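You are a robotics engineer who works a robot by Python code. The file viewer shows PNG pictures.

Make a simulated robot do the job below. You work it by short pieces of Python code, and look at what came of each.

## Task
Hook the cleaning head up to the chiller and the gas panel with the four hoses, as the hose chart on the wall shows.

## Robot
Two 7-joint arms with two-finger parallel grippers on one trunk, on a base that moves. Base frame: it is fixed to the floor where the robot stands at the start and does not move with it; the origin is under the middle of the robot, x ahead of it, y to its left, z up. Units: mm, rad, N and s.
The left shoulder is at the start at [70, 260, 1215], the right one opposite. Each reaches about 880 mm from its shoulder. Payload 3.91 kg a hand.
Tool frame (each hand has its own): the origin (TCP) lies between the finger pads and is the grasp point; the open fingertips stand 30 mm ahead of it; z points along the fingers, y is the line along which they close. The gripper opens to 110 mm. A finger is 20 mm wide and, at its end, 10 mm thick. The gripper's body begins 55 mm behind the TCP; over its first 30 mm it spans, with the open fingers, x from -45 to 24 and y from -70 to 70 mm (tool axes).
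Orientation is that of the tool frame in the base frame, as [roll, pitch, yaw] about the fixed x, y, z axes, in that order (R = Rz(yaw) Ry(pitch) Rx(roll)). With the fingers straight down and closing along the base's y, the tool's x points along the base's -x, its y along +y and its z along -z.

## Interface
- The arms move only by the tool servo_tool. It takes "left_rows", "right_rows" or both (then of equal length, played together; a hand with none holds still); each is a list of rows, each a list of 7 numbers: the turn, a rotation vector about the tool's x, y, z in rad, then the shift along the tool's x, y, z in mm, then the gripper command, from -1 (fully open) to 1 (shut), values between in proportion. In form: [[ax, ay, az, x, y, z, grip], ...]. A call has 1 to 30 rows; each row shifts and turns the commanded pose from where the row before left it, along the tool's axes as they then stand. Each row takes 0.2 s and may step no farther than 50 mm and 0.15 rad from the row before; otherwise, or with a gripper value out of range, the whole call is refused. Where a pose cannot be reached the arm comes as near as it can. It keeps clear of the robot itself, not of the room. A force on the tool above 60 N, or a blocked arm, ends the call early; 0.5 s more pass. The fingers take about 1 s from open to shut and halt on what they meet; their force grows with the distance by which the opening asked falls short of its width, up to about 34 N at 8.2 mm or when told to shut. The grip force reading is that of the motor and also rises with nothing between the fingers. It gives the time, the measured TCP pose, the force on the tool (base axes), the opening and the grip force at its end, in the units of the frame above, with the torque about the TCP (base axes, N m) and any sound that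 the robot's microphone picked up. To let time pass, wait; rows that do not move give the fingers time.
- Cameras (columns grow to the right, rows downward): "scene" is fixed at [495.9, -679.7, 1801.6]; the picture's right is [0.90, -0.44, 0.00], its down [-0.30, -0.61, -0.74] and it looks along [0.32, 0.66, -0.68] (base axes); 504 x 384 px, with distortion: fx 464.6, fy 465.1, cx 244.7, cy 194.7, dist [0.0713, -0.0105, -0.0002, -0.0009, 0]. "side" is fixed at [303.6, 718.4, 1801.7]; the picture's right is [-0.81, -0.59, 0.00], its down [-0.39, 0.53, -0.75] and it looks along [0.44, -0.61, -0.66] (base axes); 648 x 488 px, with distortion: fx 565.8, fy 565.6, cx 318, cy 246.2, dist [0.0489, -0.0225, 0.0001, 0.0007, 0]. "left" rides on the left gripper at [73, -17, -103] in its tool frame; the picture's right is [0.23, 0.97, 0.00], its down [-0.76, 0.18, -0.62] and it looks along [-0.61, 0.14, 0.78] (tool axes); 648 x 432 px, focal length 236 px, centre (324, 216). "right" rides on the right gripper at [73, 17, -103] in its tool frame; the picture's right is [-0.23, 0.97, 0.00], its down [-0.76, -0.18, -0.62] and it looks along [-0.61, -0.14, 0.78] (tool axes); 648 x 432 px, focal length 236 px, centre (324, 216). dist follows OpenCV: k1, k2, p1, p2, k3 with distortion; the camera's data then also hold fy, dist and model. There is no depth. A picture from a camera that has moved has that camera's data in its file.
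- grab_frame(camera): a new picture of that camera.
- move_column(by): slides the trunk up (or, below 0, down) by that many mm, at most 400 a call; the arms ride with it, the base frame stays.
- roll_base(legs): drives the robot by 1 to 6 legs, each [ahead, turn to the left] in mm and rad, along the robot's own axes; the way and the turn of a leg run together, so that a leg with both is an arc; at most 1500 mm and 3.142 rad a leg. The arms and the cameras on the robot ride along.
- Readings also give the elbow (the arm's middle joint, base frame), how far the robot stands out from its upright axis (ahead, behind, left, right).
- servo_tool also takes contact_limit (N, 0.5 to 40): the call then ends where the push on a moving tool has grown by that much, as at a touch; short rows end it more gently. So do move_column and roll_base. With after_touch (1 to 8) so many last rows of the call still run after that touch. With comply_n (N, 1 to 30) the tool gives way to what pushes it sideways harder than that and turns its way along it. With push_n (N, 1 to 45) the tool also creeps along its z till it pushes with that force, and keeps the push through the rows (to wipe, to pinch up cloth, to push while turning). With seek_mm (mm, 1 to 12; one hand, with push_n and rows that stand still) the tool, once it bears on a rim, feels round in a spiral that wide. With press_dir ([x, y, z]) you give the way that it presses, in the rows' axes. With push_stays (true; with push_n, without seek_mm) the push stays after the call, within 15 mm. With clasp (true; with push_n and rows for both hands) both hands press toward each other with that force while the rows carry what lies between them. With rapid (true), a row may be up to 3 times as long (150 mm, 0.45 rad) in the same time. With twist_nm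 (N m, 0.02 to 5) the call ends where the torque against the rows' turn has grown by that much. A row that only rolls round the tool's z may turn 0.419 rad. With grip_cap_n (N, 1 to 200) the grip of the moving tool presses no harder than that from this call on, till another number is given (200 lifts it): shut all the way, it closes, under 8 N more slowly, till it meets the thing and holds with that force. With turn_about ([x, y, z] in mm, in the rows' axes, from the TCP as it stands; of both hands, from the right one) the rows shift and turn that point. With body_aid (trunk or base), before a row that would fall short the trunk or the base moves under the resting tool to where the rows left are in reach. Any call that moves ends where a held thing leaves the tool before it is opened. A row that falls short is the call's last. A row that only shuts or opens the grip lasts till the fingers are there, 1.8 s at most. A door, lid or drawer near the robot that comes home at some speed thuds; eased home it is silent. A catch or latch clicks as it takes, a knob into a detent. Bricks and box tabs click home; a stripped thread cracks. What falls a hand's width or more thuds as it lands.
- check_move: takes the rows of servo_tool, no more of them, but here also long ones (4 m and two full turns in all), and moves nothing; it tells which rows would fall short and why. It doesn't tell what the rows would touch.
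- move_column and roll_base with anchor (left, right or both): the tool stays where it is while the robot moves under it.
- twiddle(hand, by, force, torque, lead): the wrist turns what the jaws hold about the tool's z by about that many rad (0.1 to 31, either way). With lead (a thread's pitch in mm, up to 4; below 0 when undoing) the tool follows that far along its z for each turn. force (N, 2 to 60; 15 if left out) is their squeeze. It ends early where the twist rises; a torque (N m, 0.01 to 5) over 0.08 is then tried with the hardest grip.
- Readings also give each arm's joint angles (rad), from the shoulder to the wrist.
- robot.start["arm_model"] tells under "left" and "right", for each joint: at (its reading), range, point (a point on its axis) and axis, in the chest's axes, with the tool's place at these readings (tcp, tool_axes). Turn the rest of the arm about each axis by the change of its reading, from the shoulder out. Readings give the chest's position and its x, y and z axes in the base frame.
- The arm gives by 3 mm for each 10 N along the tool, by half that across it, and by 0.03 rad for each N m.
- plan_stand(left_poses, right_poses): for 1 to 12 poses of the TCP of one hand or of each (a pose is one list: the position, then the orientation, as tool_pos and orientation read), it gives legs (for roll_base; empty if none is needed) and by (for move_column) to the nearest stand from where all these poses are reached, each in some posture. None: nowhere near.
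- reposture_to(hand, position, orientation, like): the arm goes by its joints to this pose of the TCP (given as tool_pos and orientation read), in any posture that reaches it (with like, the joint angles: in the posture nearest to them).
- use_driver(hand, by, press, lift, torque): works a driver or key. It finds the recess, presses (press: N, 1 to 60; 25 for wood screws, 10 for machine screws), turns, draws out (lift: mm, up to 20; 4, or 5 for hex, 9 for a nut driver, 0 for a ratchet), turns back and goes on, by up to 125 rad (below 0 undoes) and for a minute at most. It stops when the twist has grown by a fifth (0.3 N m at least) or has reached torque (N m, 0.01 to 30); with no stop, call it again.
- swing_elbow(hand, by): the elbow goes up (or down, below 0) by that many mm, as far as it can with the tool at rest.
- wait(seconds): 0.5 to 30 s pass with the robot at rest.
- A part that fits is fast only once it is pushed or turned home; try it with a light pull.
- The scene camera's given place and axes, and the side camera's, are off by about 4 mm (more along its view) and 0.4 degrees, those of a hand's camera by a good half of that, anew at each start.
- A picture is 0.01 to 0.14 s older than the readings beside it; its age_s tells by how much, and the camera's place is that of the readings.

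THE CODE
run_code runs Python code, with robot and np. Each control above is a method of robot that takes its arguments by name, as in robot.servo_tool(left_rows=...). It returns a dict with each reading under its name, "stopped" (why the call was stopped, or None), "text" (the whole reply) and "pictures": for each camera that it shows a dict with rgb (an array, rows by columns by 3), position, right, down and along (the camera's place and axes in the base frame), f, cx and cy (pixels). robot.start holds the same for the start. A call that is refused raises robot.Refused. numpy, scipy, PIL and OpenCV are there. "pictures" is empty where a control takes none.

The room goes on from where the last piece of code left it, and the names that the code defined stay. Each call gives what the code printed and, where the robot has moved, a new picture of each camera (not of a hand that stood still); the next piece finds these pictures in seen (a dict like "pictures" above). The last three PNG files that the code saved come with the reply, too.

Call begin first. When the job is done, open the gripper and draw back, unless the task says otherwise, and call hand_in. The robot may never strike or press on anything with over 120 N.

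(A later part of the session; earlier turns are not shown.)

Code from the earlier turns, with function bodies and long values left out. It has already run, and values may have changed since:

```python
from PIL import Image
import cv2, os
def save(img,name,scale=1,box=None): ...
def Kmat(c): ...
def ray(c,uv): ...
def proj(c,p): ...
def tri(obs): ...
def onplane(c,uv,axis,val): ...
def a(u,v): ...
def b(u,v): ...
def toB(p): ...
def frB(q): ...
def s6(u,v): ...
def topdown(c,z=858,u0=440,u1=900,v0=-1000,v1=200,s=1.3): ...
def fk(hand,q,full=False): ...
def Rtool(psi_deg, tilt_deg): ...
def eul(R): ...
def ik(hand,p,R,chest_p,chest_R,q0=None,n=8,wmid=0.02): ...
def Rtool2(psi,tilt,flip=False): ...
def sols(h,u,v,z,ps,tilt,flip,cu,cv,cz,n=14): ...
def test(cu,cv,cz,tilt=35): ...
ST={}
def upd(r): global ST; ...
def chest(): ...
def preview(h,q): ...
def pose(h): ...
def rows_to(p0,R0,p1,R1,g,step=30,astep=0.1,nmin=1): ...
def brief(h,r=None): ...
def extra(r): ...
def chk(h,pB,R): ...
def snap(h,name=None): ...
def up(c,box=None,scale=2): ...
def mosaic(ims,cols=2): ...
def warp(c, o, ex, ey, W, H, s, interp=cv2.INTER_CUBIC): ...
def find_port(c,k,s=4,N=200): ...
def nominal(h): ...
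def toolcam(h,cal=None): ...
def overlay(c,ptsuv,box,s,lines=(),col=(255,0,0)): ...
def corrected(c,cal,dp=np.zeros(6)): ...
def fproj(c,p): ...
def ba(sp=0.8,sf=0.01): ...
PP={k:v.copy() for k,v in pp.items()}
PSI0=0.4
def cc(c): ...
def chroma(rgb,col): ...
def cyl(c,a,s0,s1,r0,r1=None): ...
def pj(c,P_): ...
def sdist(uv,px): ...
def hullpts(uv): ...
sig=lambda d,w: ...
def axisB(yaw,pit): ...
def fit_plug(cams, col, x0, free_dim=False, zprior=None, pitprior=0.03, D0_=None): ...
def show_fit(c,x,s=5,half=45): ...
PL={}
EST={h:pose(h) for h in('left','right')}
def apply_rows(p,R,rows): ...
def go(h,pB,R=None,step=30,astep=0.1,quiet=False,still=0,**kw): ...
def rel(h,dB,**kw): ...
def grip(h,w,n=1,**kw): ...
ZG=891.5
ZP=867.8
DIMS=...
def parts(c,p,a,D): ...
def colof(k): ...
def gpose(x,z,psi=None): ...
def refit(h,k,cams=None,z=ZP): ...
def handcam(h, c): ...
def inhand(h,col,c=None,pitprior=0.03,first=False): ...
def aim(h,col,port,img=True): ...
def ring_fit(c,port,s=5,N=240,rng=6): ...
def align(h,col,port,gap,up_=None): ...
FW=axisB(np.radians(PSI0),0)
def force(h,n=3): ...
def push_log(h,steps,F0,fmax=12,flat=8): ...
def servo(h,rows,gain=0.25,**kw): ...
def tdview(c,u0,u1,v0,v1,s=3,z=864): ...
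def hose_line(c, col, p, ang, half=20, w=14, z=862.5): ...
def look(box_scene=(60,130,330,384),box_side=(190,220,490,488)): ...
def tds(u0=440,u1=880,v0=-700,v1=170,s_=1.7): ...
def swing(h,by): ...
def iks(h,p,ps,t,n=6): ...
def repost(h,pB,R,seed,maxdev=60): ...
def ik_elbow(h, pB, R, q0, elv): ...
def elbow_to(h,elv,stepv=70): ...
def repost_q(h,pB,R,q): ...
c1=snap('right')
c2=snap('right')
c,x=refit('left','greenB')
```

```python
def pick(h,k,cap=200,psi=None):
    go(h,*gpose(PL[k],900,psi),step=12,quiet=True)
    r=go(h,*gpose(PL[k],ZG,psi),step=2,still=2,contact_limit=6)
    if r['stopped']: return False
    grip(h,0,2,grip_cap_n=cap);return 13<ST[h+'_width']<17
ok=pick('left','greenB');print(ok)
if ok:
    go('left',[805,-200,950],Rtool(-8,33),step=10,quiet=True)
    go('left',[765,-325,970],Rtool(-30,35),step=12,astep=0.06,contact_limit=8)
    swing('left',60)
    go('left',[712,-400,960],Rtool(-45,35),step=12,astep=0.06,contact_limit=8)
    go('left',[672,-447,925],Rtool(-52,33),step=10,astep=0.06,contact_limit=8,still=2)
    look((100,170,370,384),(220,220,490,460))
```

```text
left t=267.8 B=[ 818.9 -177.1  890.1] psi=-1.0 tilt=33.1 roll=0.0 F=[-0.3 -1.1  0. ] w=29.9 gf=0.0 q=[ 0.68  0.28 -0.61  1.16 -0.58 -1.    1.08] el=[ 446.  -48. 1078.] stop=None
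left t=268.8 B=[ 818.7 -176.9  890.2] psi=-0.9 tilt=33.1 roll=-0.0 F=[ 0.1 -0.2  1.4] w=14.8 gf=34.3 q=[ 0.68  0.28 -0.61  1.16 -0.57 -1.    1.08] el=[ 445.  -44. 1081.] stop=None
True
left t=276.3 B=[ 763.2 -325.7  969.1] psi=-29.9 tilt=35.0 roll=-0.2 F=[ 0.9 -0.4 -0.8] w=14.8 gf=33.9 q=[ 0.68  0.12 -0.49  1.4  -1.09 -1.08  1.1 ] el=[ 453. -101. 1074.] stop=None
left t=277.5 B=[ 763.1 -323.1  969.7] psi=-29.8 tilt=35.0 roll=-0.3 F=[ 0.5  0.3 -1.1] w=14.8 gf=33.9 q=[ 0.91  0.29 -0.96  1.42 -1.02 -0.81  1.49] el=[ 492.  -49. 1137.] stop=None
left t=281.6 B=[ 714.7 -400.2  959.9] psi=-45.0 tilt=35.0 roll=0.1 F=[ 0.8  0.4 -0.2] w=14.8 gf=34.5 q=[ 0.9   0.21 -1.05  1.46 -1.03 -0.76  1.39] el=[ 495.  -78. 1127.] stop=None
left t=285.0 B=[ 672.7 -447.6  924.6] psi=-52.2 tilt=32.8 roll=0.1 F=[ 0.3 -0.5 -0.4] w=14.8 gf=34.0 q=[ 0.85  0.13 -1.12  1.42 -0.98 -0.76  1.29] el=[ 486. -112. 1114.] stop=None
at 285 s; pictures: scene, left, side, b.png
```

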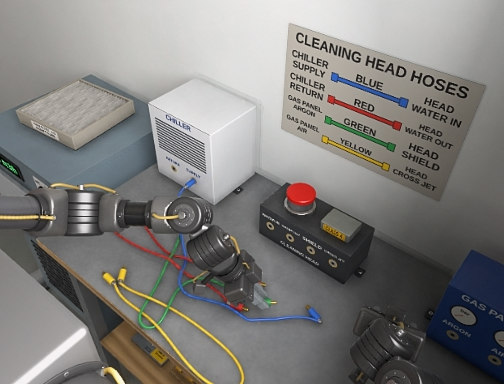

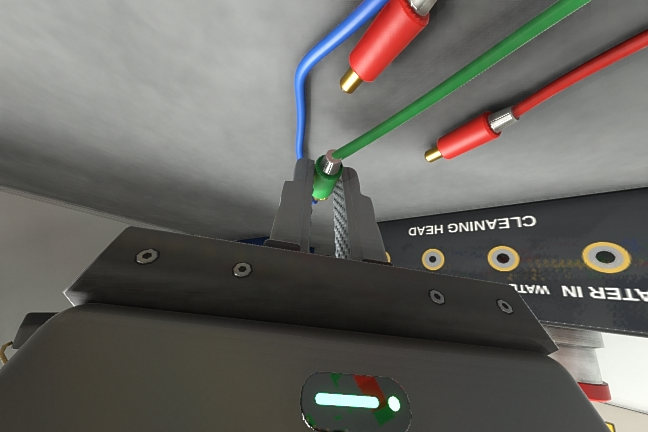

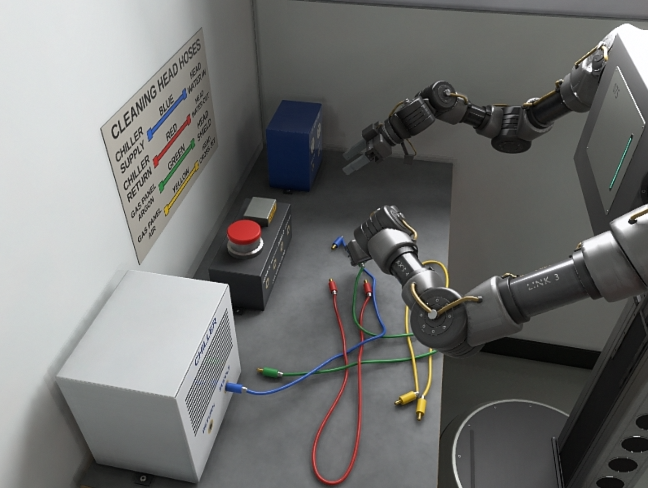

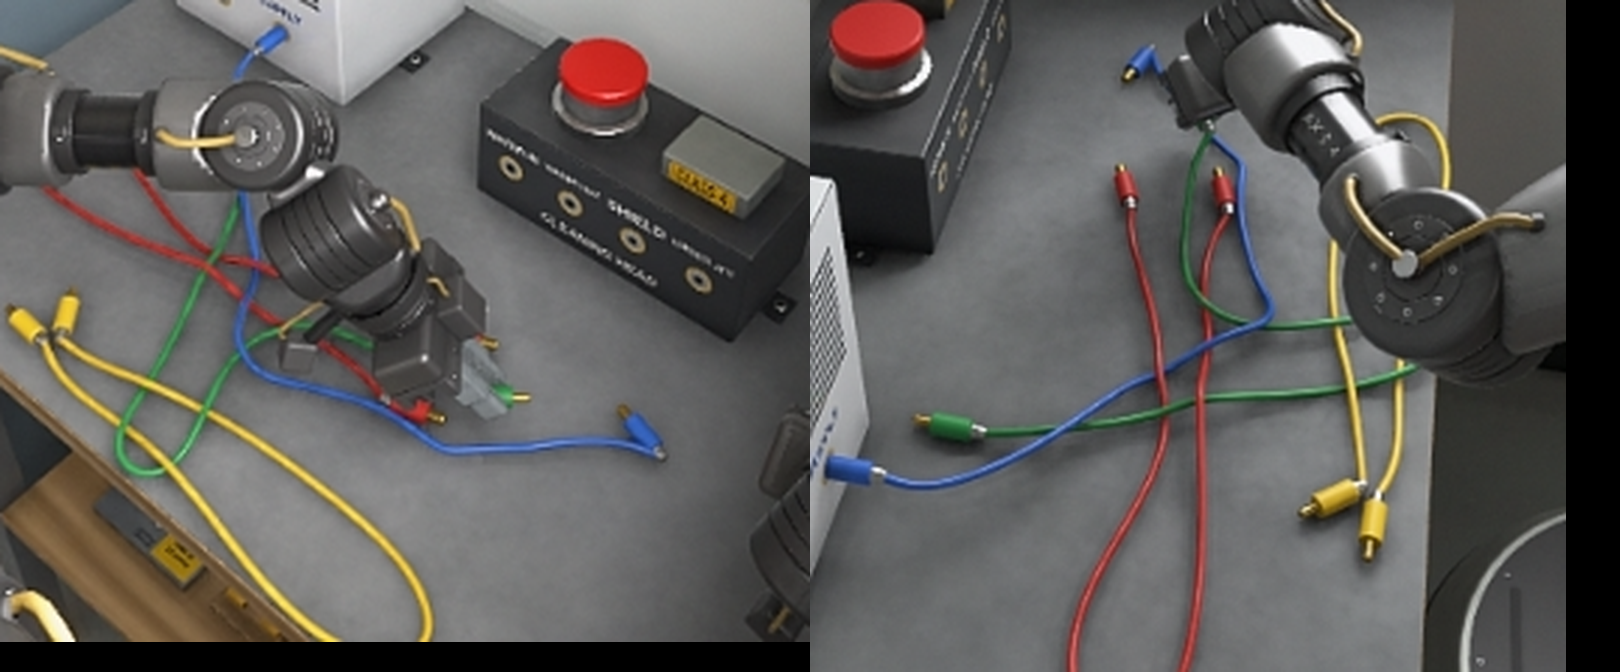

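```python
def place(h,w=26,lift=45):
    pb=toB(EST[h][0]);go(h,[pb[0],pb[1],900],step=8,quiet=True,contact_limit=6)
    go(h,[pb[0],pb[1],ZG+0.3],step=1.5,contact_limit=4,still=1)
    grip(h,w,2);rel(h,[0,0,lift],step=10,still=2)
go('left',[694,-455,915],Rtool(-45,33),step=10,quiet=True)
place('left')
go('left',[722,-375,935],Rtool(-72,33),still=2)
c=cc(snap('left'));tdview(c,600,800,-520,-280,4,866).save('a.png');tds();
```

```text
left t=288.7 B=[ 693.7 -453.6  892. ] psi=-45.2 tilt=33.1 roll=-0.0 F=[ 0.4 -0.4 -0.6] w=14.8 gf=34.1 q=[ 0.83  0.08 -1.16  1.27 -0.8  -0.77  1.22] el=[ 479. -129. 1104.] stop=None
left t=289.7 B=[ 693.3 -453.3  892. ] psi=-45.0 tilt=33.1 roll=0.1 F=[ 0.6 -0.5  0.2] w=25.6 gf=0.1 q=[ 0.82  0.08 -1.16  1.28 -0.8  -0.77  1.22] el=[ 484. -127. 1102.] stop=None
left t=291.2 B=[ 693.6 -454.7  936.8] psi=-45.0 tilt=33.1 roll=-0.0 F=[ 0.3  0.3 -0.2] w=25.6 gf=0.0 q=[ 0.87  0.08 -1.09  1.37 -0.98 -0.83  1.37] el=[ 496. -125. 1118.] stop=None
left t=292.8 B=[ 722.9 -374.6  936.9] psi=-71.7 tilt=33.2 roll=0.3 F=[ 0.2 -0.2  0. ] w=25.6 gf=0.1 q=[ 0.98  0.24 -1.09  1.22 -1.08 -0.34  0.89] el=[ 510.  -70. 1151.] stop=None
at 293 s; pictures: scene, left, side, a.png, c.png
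```

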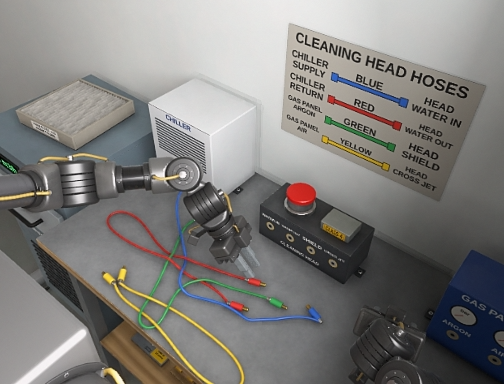

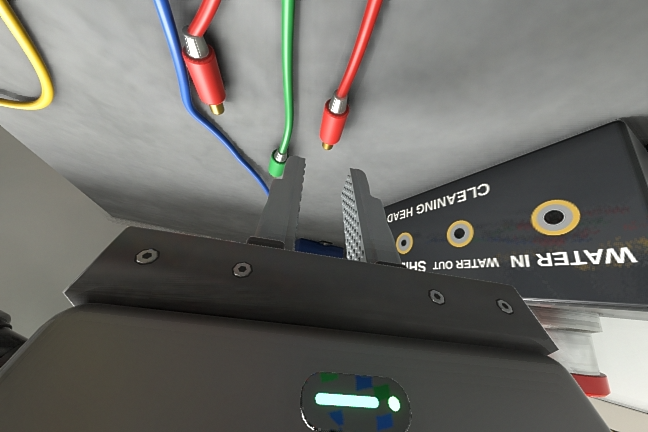

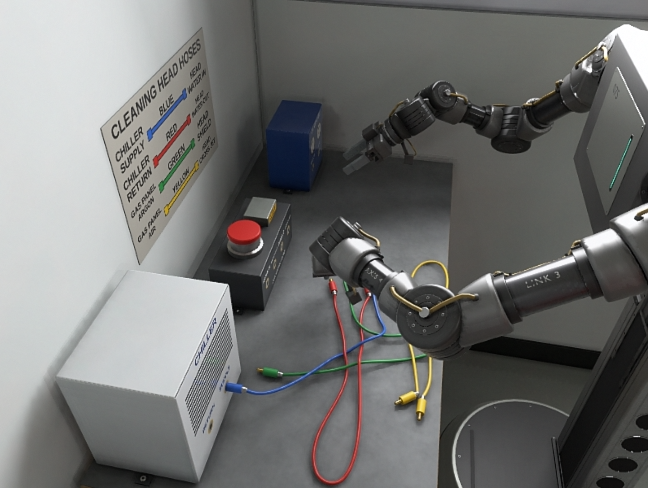

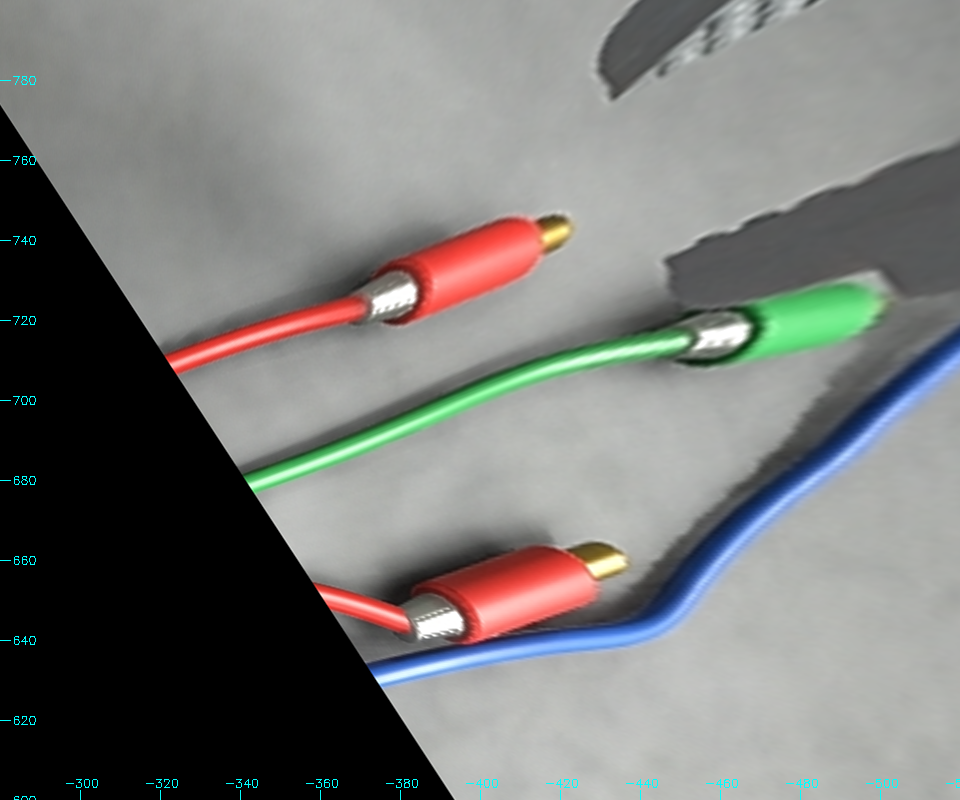

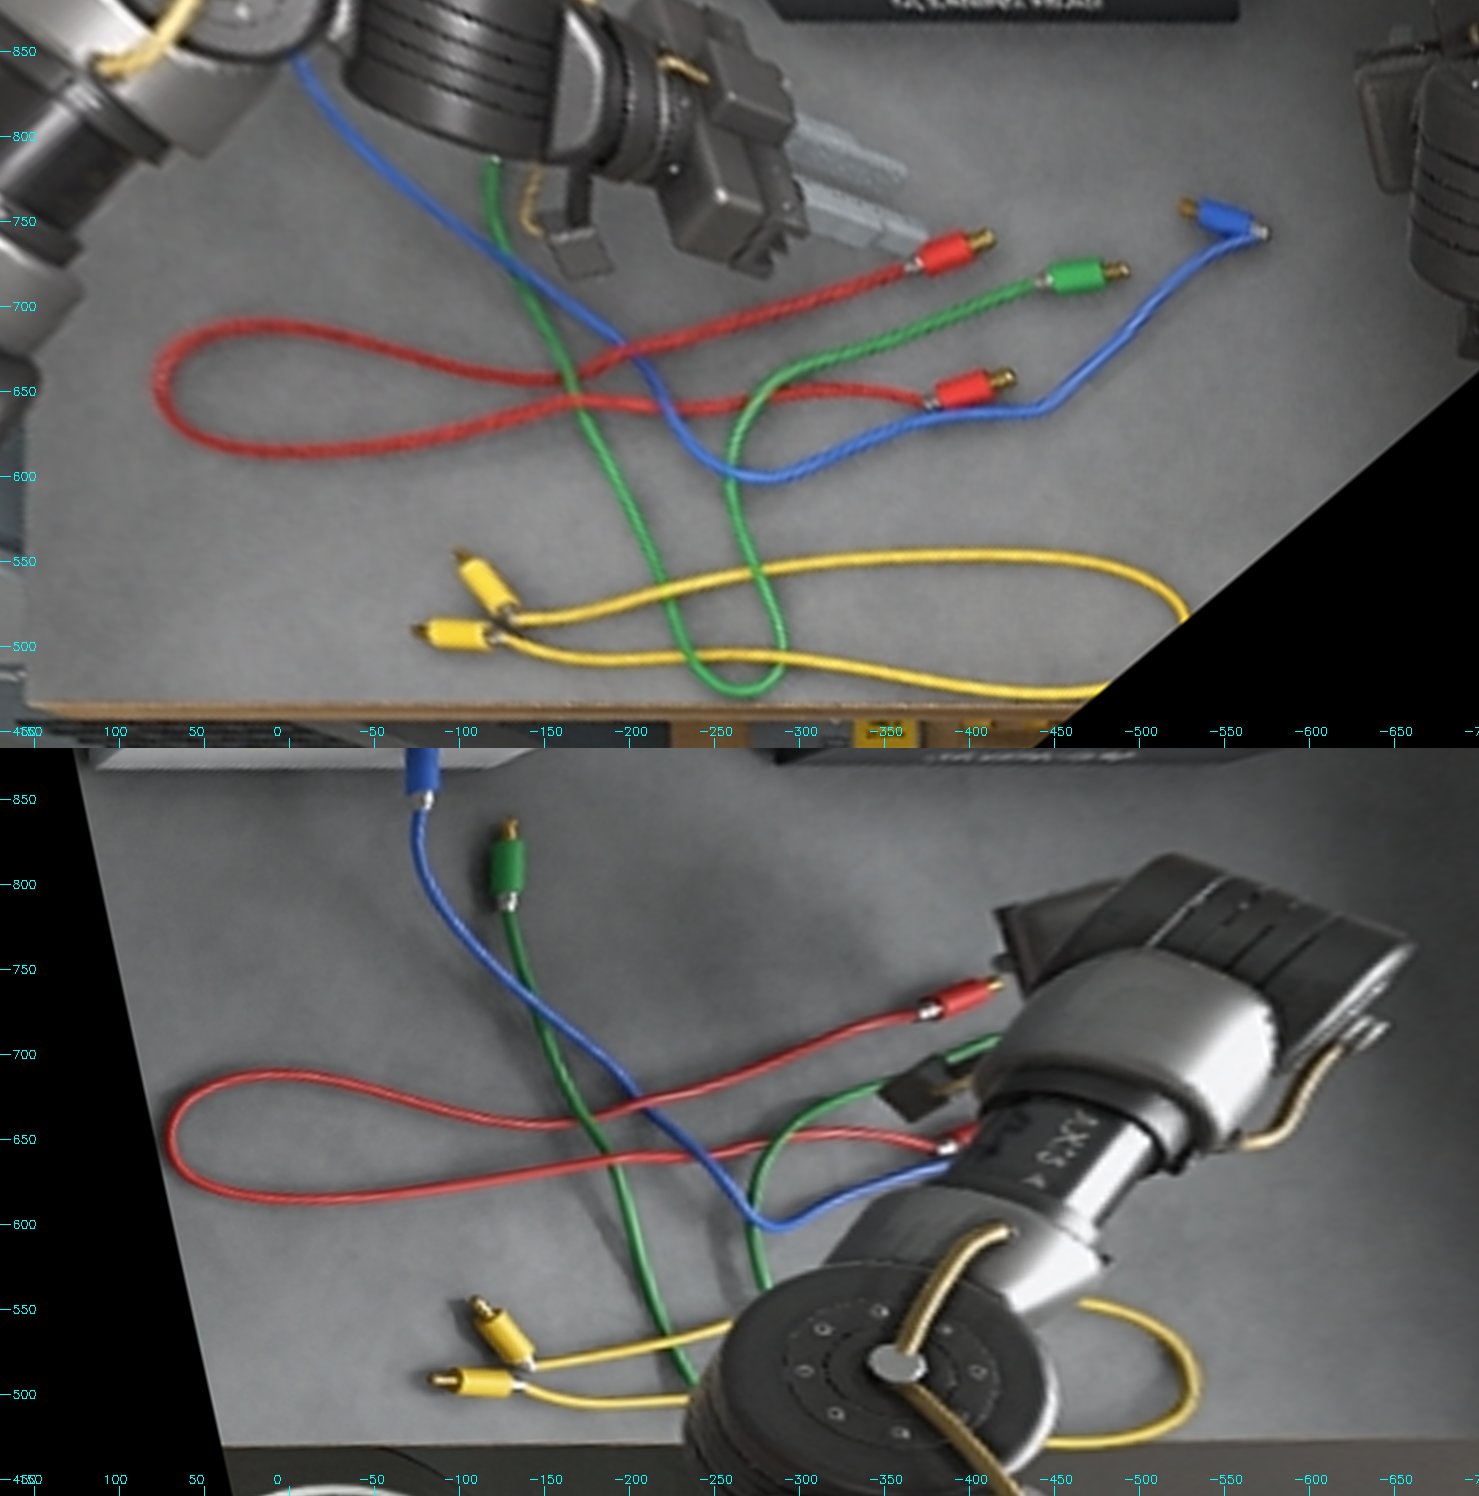

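```python
PL['redA']=np.r_[732,-393,ZP,np.radians(-67),0]
c,x=refit('left','redA')
go('left',*gpose(PL['redA'],922),still=2)
c,x=refit('left','redA');show_fit(c,x,6,70).save('a.png')
grip('left',26)
ok=pick('left','redA');print(ok)
c,x=inhand('left','red');show_fit(c,x,7,50).save('b.png')
```

```text
redA [ 730.616 -390.152  867.797] [-68.536  -1.018]
left t=293.5 B=[ 726.5 -376.1  923.2] psi=-68.5 tilt=33.1 roll=0.0 F=[0.2 0.2 1. ] w=25.6 gf=0.1 q=[ 0.96  0.22 -1.1   1.19 -1.04 -0.37  0.9 ] el=[ 509.  -74. 1146.] stop=None
redA [ 731.143 -391.234  867.798] [-68.877  -0.816]
left t=293.8 B=[ 726.4 -376.1  923.2] psi=-68.5 tilt=33.1 roll=0.0 F=[ 0.4 -0.1 -0.1] w=25.6 gf=0.1 q=[ 0.96  0.22 -1.1   1.19 -1.04 -0.37  0.9 ] el=[ 509.  -74. 1146.] stop=None
left t=296.2 B=[ 726.5 -378.2  890.6] psi=-68.5 tilt=33.1 roll=0.1 F=[-0.1  0.   0.5] w=25.6 gf=0.0 q=[ 0.93  0.2  -1.12  1.1  -0.96 -0.35  0.81] el=[ 504.  -84. 1135.] stop=None
left t=297.2 B=[ 726.8 -378.3  890.4] psi=-69.2 tilt=32.9 roll=0.1 F=[-0.5 -0.4  0.7] w=14.6 gf=33.9 q=[ 0.93  0.2  -1.12  1.09 -0.97 -0.34  0.8 ] el=[ 502.  -83. 1135.] stop=None
True
in hand: fwd 11.4 lat 0.2 up -23.7 dyaw 1.7 pitch -2.5
at 297 s; pictures: scene, left, side, a.png, b.png
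```

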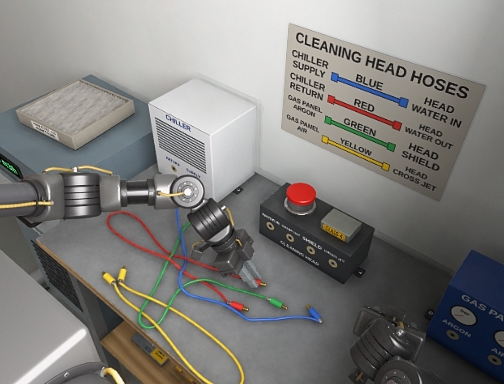

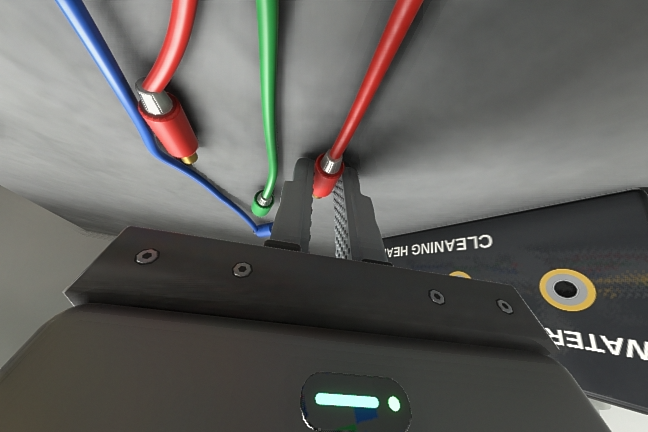

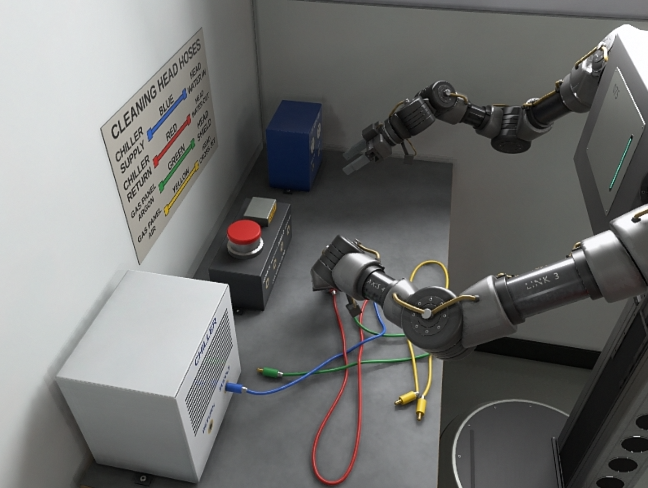

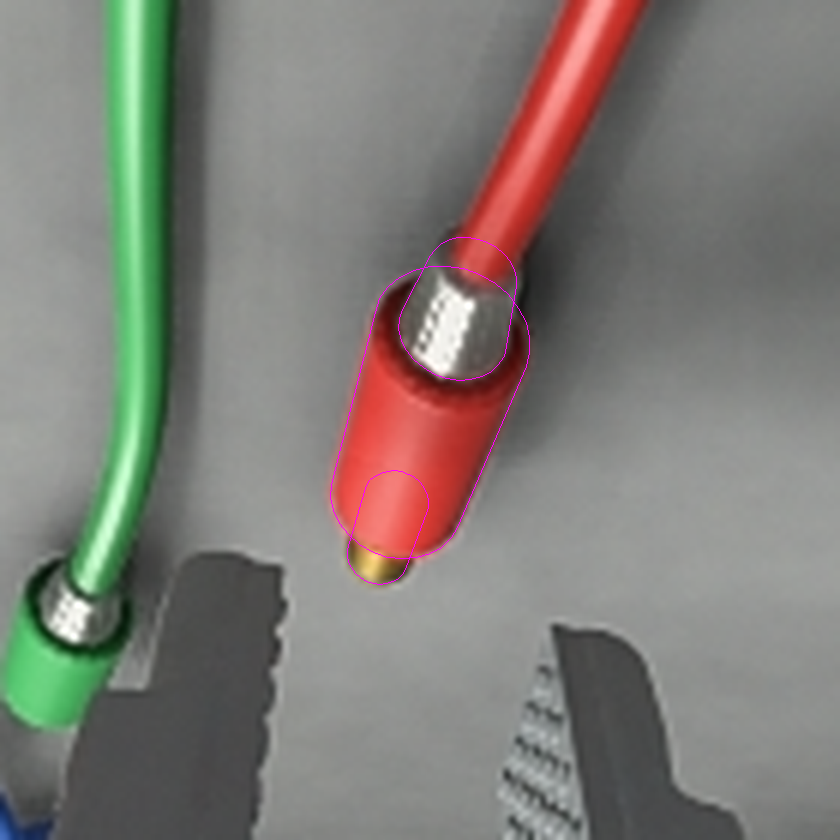

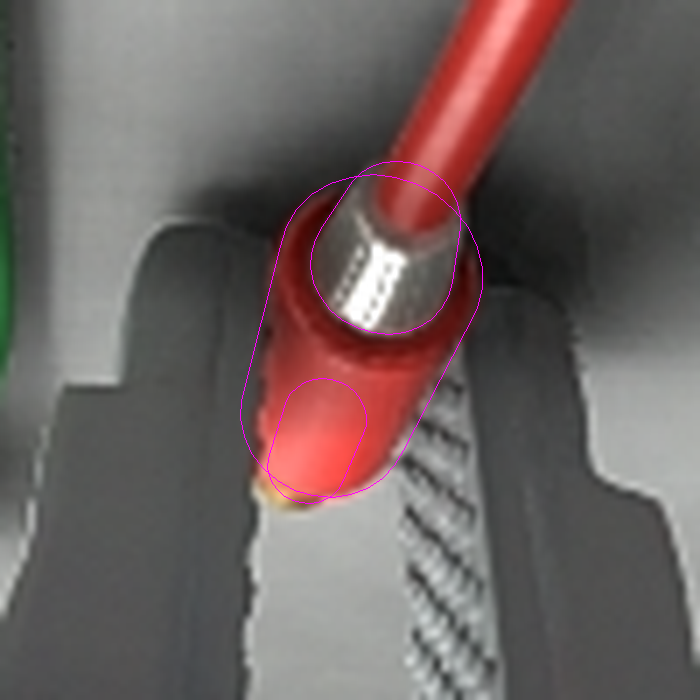

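```python
REF=snap('left')
go('left',[730,-345,965],Rtool(-62,36),step=10,quiet=True)
go('left',[745,-230,1020],Rtool(-35,44),step=12,astep=0.06,contact_limit=8)
go('left',[755,-130,1020],Rtool(-10,46),step=12,astep=0.06,contact_limit=8)
swing('left',-90)
s1,d1=look()
go('left',[770,-20,985],Rtool(0,40),step=12,astep=0.06,contact_limit=8)
go('left',[800,38,945],Rtool(PSI0,33),step=10,astep=0.06,contact_limit=8,still=2)
look();up(d1,(190,260,490,488),3.5).save('a.png')
```

```text
left t=305.0 B=[ 746.5 -229.3 1019.6] psi=-35.1 tilt=43.9 roll=-0.3 F=[-0.1  0.3 -0.6] w=14.6 gf=33.8 q=[ 0.84  0.58 -0.85  1.71 -0.99 -0.64  1.4 ] el=[ 450.   56. 1143.] stop=None
left t=309.6 B=[ 756.7 -130.1 1021.3] psi=-10.1 tilt=45.7 roll=0.1 F=[-0.2  0.2  0.1] w=14.6 gf=34.4 q=[ 0.76  0.7  -0.8   1.78 -0.9  -0.88  1.63] el=[ 413.   91. 1145.] stop=None
left t=311.1 B=[ 756.4 -130.3 1020.8] psi=-10.2 tilt=45.7 roll=0.1 F=[ 0.7  0.7 -0.4] w=14.6 gf=34.2 q=[ 0.5   0.38 -0.17  1.75 -1.12 -1.08  1.24] el=[ 385.    3. 1055.] stop=None
left t=316.1 B=[769.  -19.  985.7] psi=-0.0 tilt=40.1 roll=0.1 F=[-1.  -0.5  0.4] w=14.6 gf=33.6 q=[ 0.5   0.49 -0.11  1.55 -1.04 -1.03  1.18] el=[ 378.   43. 1071.] stop=None
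left t=319.8 B=[799.1  37.  943.8] psi=0.1 tilt=32.9 roll=-0.1 F=[-0.7 -0.4 -0.2] w=14.6 gf=34.3 q=[ 0.63  0.52 -0.16  1.18 -0.96 -0.91  0.99] el=[ 411.   50. 1105.] stop=None
at 320 s; pictures: scene, left, side, b.png, a.png
```

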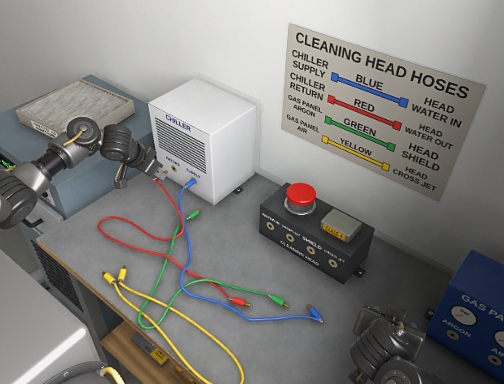

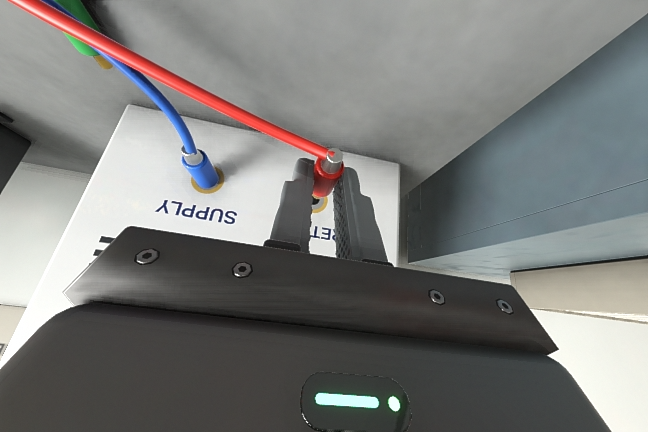

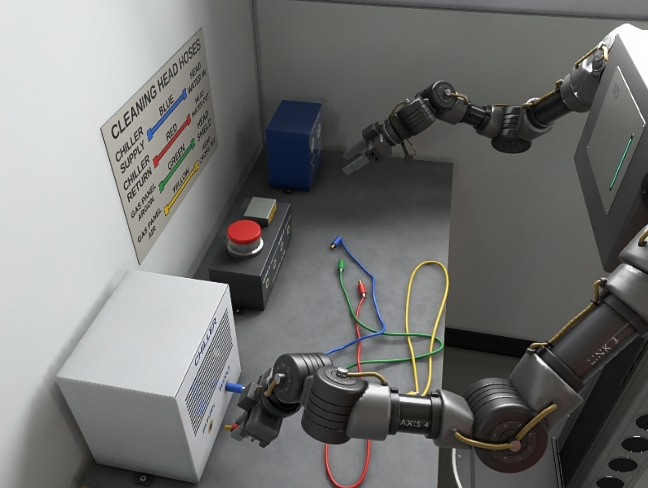

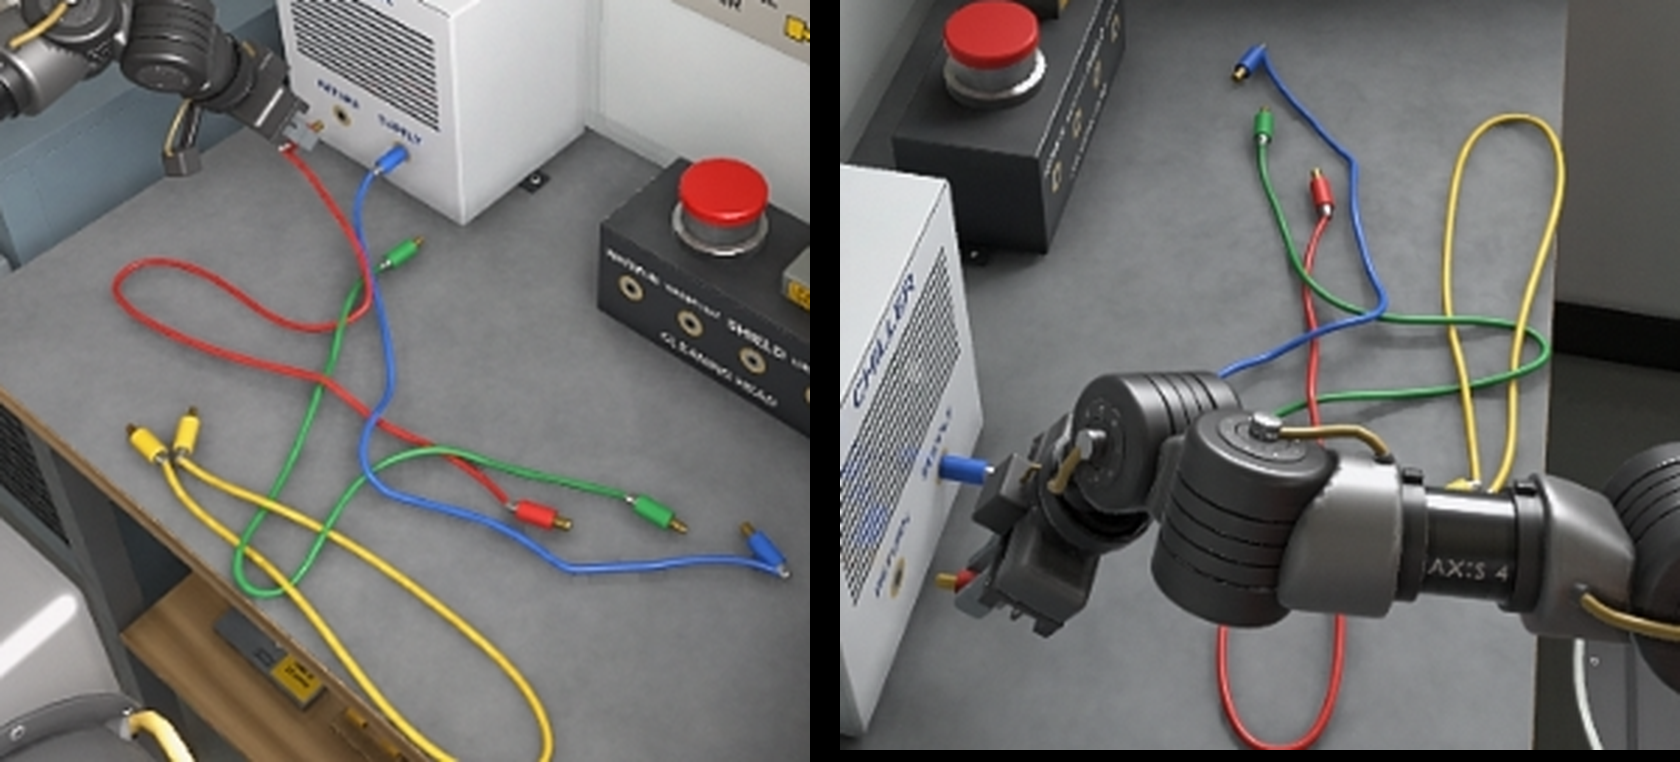

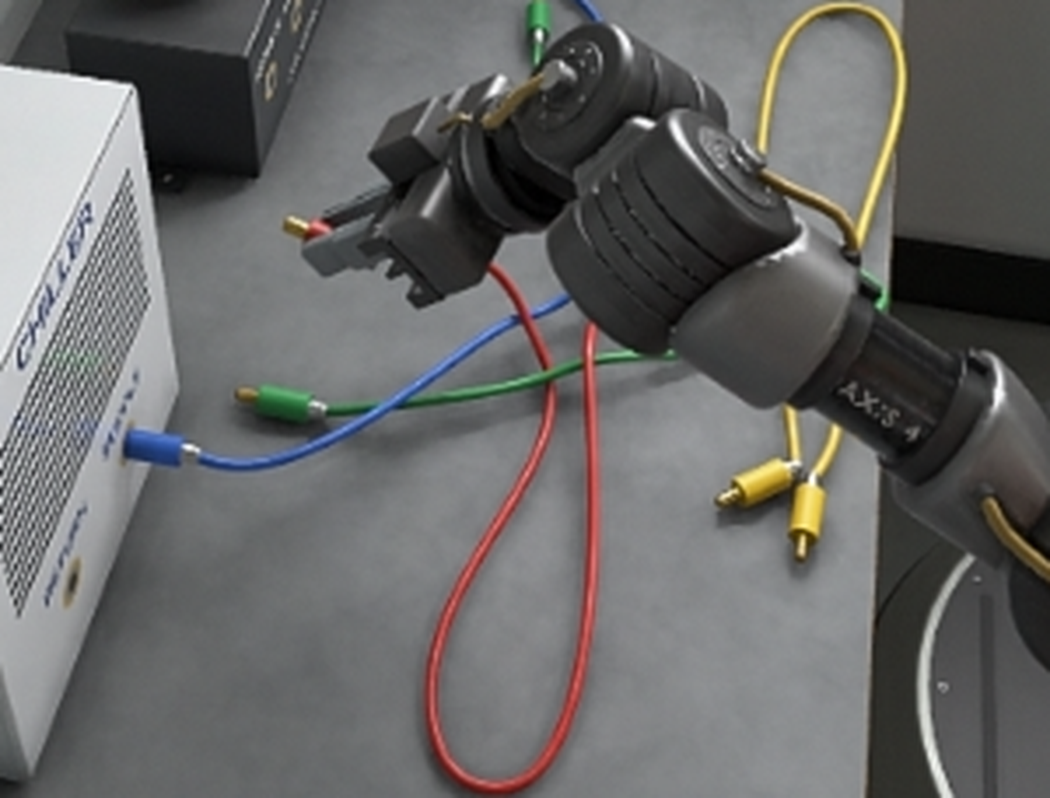

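```python
def ring_fit(c,port,s=5,N=240,rng=6):
    im=warp(c,PP[port],[0,-1,0],[0,0,-1],N,N,s);f=im.astype(np.float32)
    y=(np.minimum(f[...,0],f[...,1]*1.15)-f[...,2])/(f.max(2)+10)*(f[...,0]>f[...,1])*(f[...,1]>0.6*f[...,0])
    y=np.clip((y-0.12)/0.2,0,1).astype(np.float32)
    n=int(16*s);xx,yy=np.meshgrid(np.arange(-n,n+1)/s,np.arange(-n,n+1)/s);rr=np.hypot(xx,yy)
    t=(np.exp(-((rr-11.35)/1.7)**2)*1.5-0.5*(rr>6.7)*(rr<16)).astype(np.float32)
    t[(yy>5)&(np.abs(xx)<9)]=0
    m=cv2.matchTemplate(y,t,cv2.TM_CCORR);k=int(rng*s);cx=m.shape[0]//2
    mm=m[cx-k:cx+k,cx-k:cx+k];j,i=np.unravel_index(mm.argmax(),mm.shape);j+=cx-k;i+=cx-k
    dx=(i+n-(N-1)/2)/s;dy=(j+n-(N-1)/2)/s
    im=im.copy()
    for r_ in(4.3,9.7,13): cv2.circle(im,(int(i+n),int(j+n)),int(r_*s),(255,0,0),1)
    return PP[port]+np.array([0,-dx,-dy]),im
def align(h,col,port,gap,fwd=12.0,upz=-23.6):
    c=handcam(h,snap(h));D=DIMS[col];pb=toB(EST[h][0])
    pt,im=ring_fit(c,port)
    ctr=pb+FW*fwd+[0,0,upz];tip=ctr+FW*(D['L']/2+D['Ln'])
    d=pt-tip;d[1]-=np.tan(np.radians(PSI0))*gap
    print('port seen',pt,'tip',tip,'d',d)
    x=np.r_[ctr,np.radians(PSI0),0,D['r'],D['L'],D['rn'],D['Ln']]
    return d-[gap,0,0],mosaic([show_fit(c,x,7,50),Image.fromarray(im).resize((700,700))])
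go('left',[810,PP['ret'][1],937],step=6,still=3)
d,im=align('left','red','ret',8)
rel('left',d,step=4,still=3,gain=0)
d,im2=align('left','red','ret',8);mosaic([im,im2],1).save('a.png')
```

```text
left t=321.3 B=[810.4  36.7 937.8] psi=0.1 tilt=32.9 roll=-0.0 F=[-0.1 -1.4 -0.3] w=14.6 gf=34.3 q=[ 0.66  0.51 -0.19  1.11 -0.91 -0.88  0.94] el=[ 419.   50. 1108.] stop=None
port seen [868.71   37.128 911.785] tip [849.842  38.414 913.6  ] d [18.868 -1.342 -1.815]
left t=322.7 B=[820.6  37.2 934.8] psi=0.1 tilt=32.9 roll=-0.0 F=[ 0.3  0.5 -1.2] w=14.6 gf=34.1 q=[ 0.69  0.5  -0.21  1.05 -0.87 -0.86  0.9 ] el=[ 429.   45. 1111.] stop=None
port seen [868.71   36.128 912.185] tip [860.71   37.072 911.785] d [ 8.  -1.   0.4]
at 323 s; pictures: scene, left, side, a.png
```

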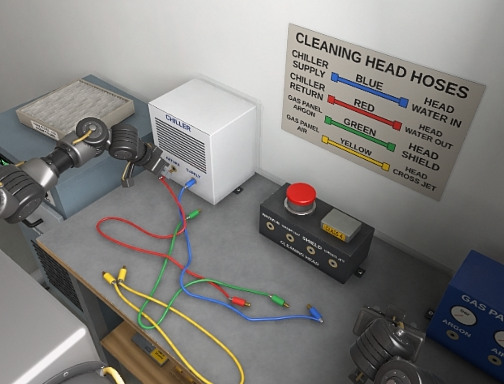

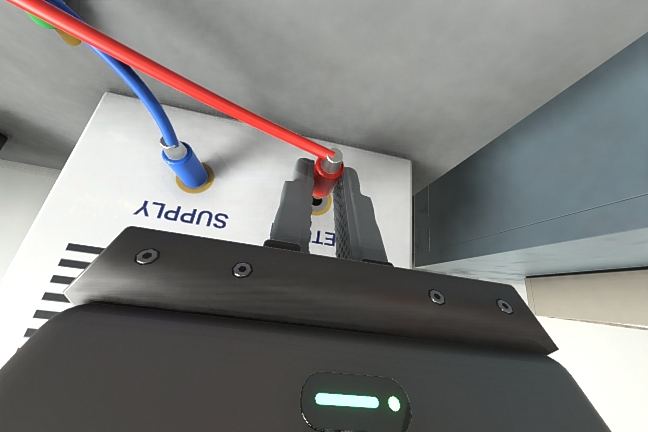

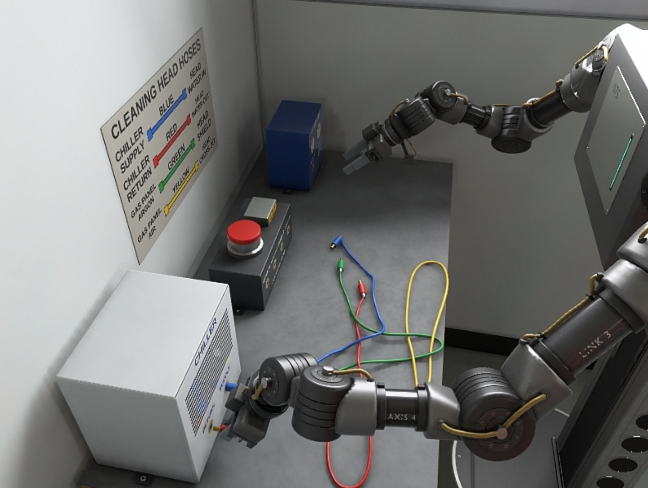

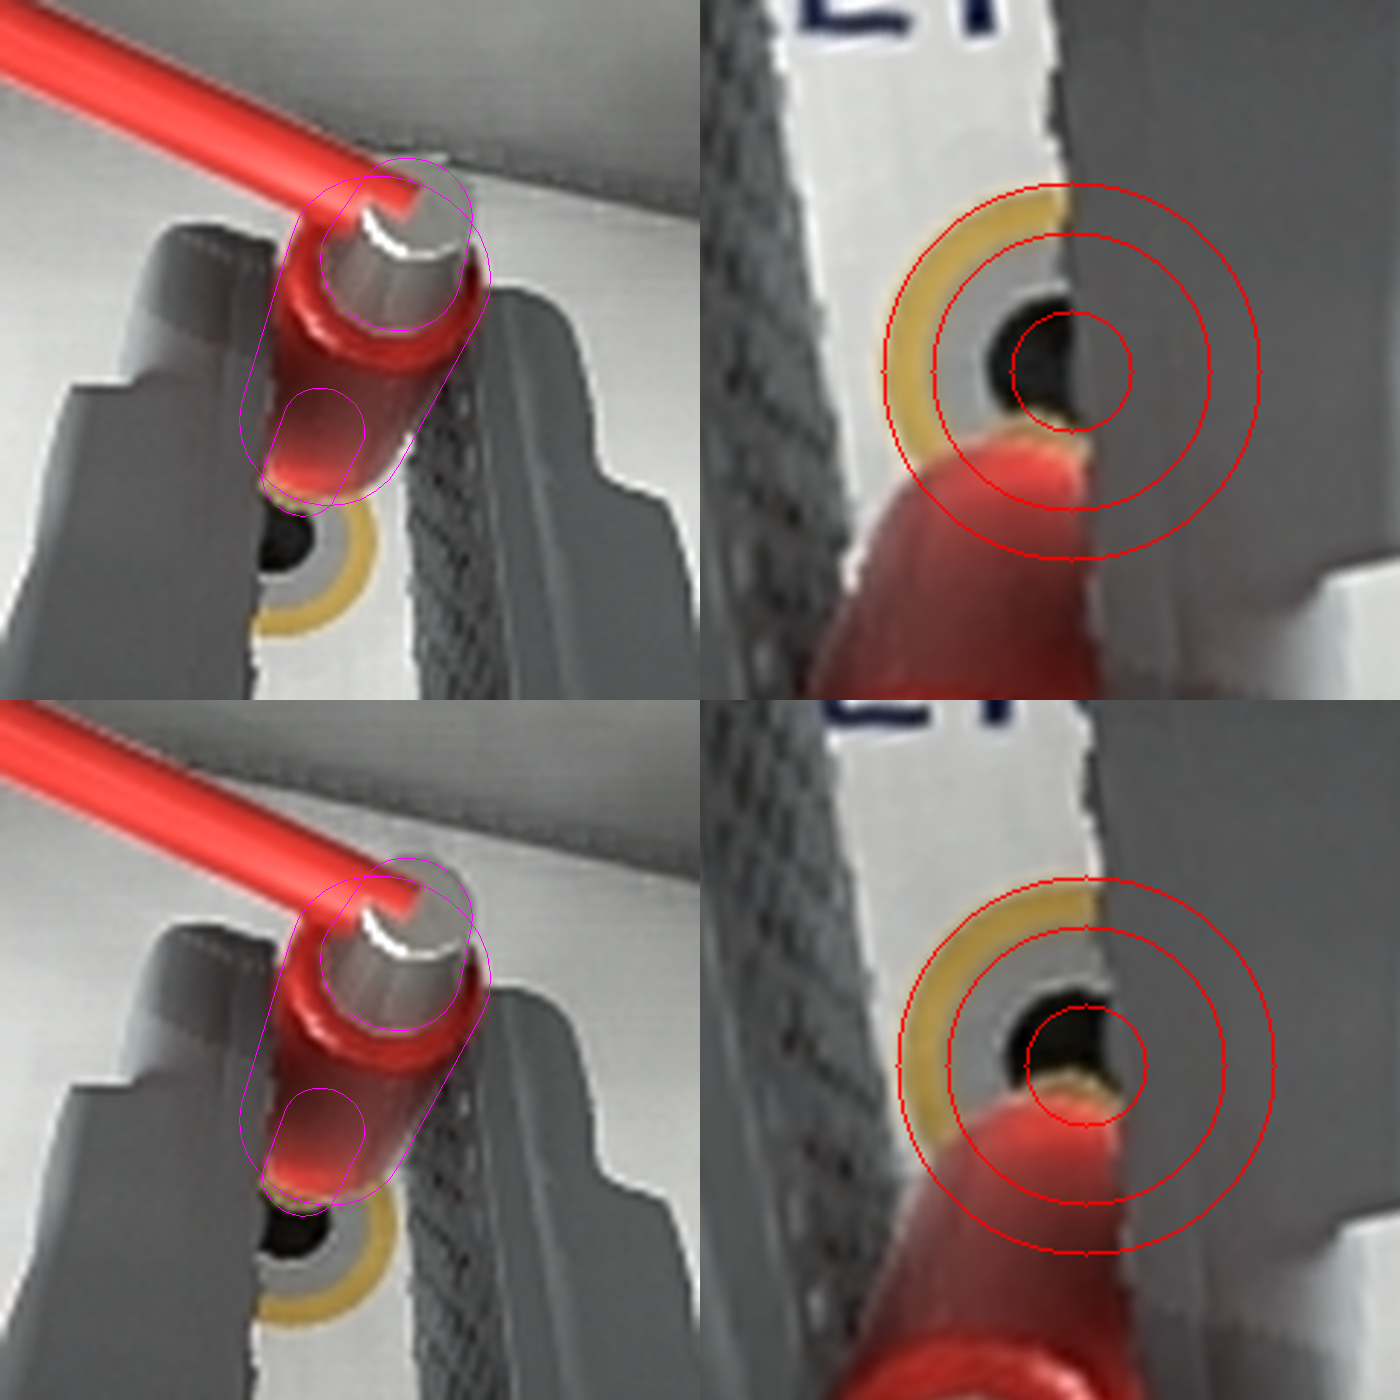

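```python
def ring_fit(c,port,s=5,N=240,rng=6):
    im=warp(c,PP[port],[0,-1,0],[0,0,-1],N,N,s);f=im.astype(np.float32)
    y=(np.minimum(f[...,0],f[...,1]*1.15)-f[...,2])/(f.max(2)+10)*(f[...,0]>f[...,1])*(f[...,1]>0.6*f[...,0])
    y=np.clip((y-0.12)/0.2,0,1).astype(np.float32)
    n=int(16*s);xx,yy=np.meshgrid(np.arange(-n,n+1)/s,np.arange(-n,n+1)/s);rr=np.hypot(xx,yy)
    t=(np.exp(-((rr-10.9)/1.7)**2)*1.5-0.5*(rr>6)*(rr<15.8)).astype(np.float32)
    t[(yy>5)&(np.abs(xx)<9)]=0
    m=cv2.matchTemplate(y,t,cv2.TM_CCORR);k=int(rng*s);cx=m.shape[0]//2
    mm=m[cx-k:cx+k,cx-k:cx+k];j,i=np.unravel_index(mm.argmax(),mm.shape);j+=cx-k;i+=cx-k
    dx=(i+n-(N-1)/2)/s;dy=(j+n-(N-1)/2)/s
    im=im.copy()
    for r_ in(4.8,9.4,12.4): cv2.circle(im,(int(i+n),int(j+n)),int(r_*s),(255,0,0),1)
    return PP[port]+np.array([0,-dx,-dy]),im
rel('left',[3.5,0,2.0],step=2,still=3,gain=0)
d,im2=align('left','red','ret',4);im2.save('a.png')
```

```text
left t=324.0 B=[825.4  36.7 936.4] psi=0.1 tilt=32.9 roll=-0.0 F=[ 1.  -0.9 -0.6] w=14.6 gf=34.6 q=[ 0.7   0.5  -0.22  1.03 -0.86 -0.86  0.89] el=[ 434.   42. 1113.] stop=None
port seen [868.71   37.328 913.785] tip [864.21   37.072 913.785] d [ 4.5    0.228 -0.   ]
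at 324 s; pictures: scene, left, side, a.png
```

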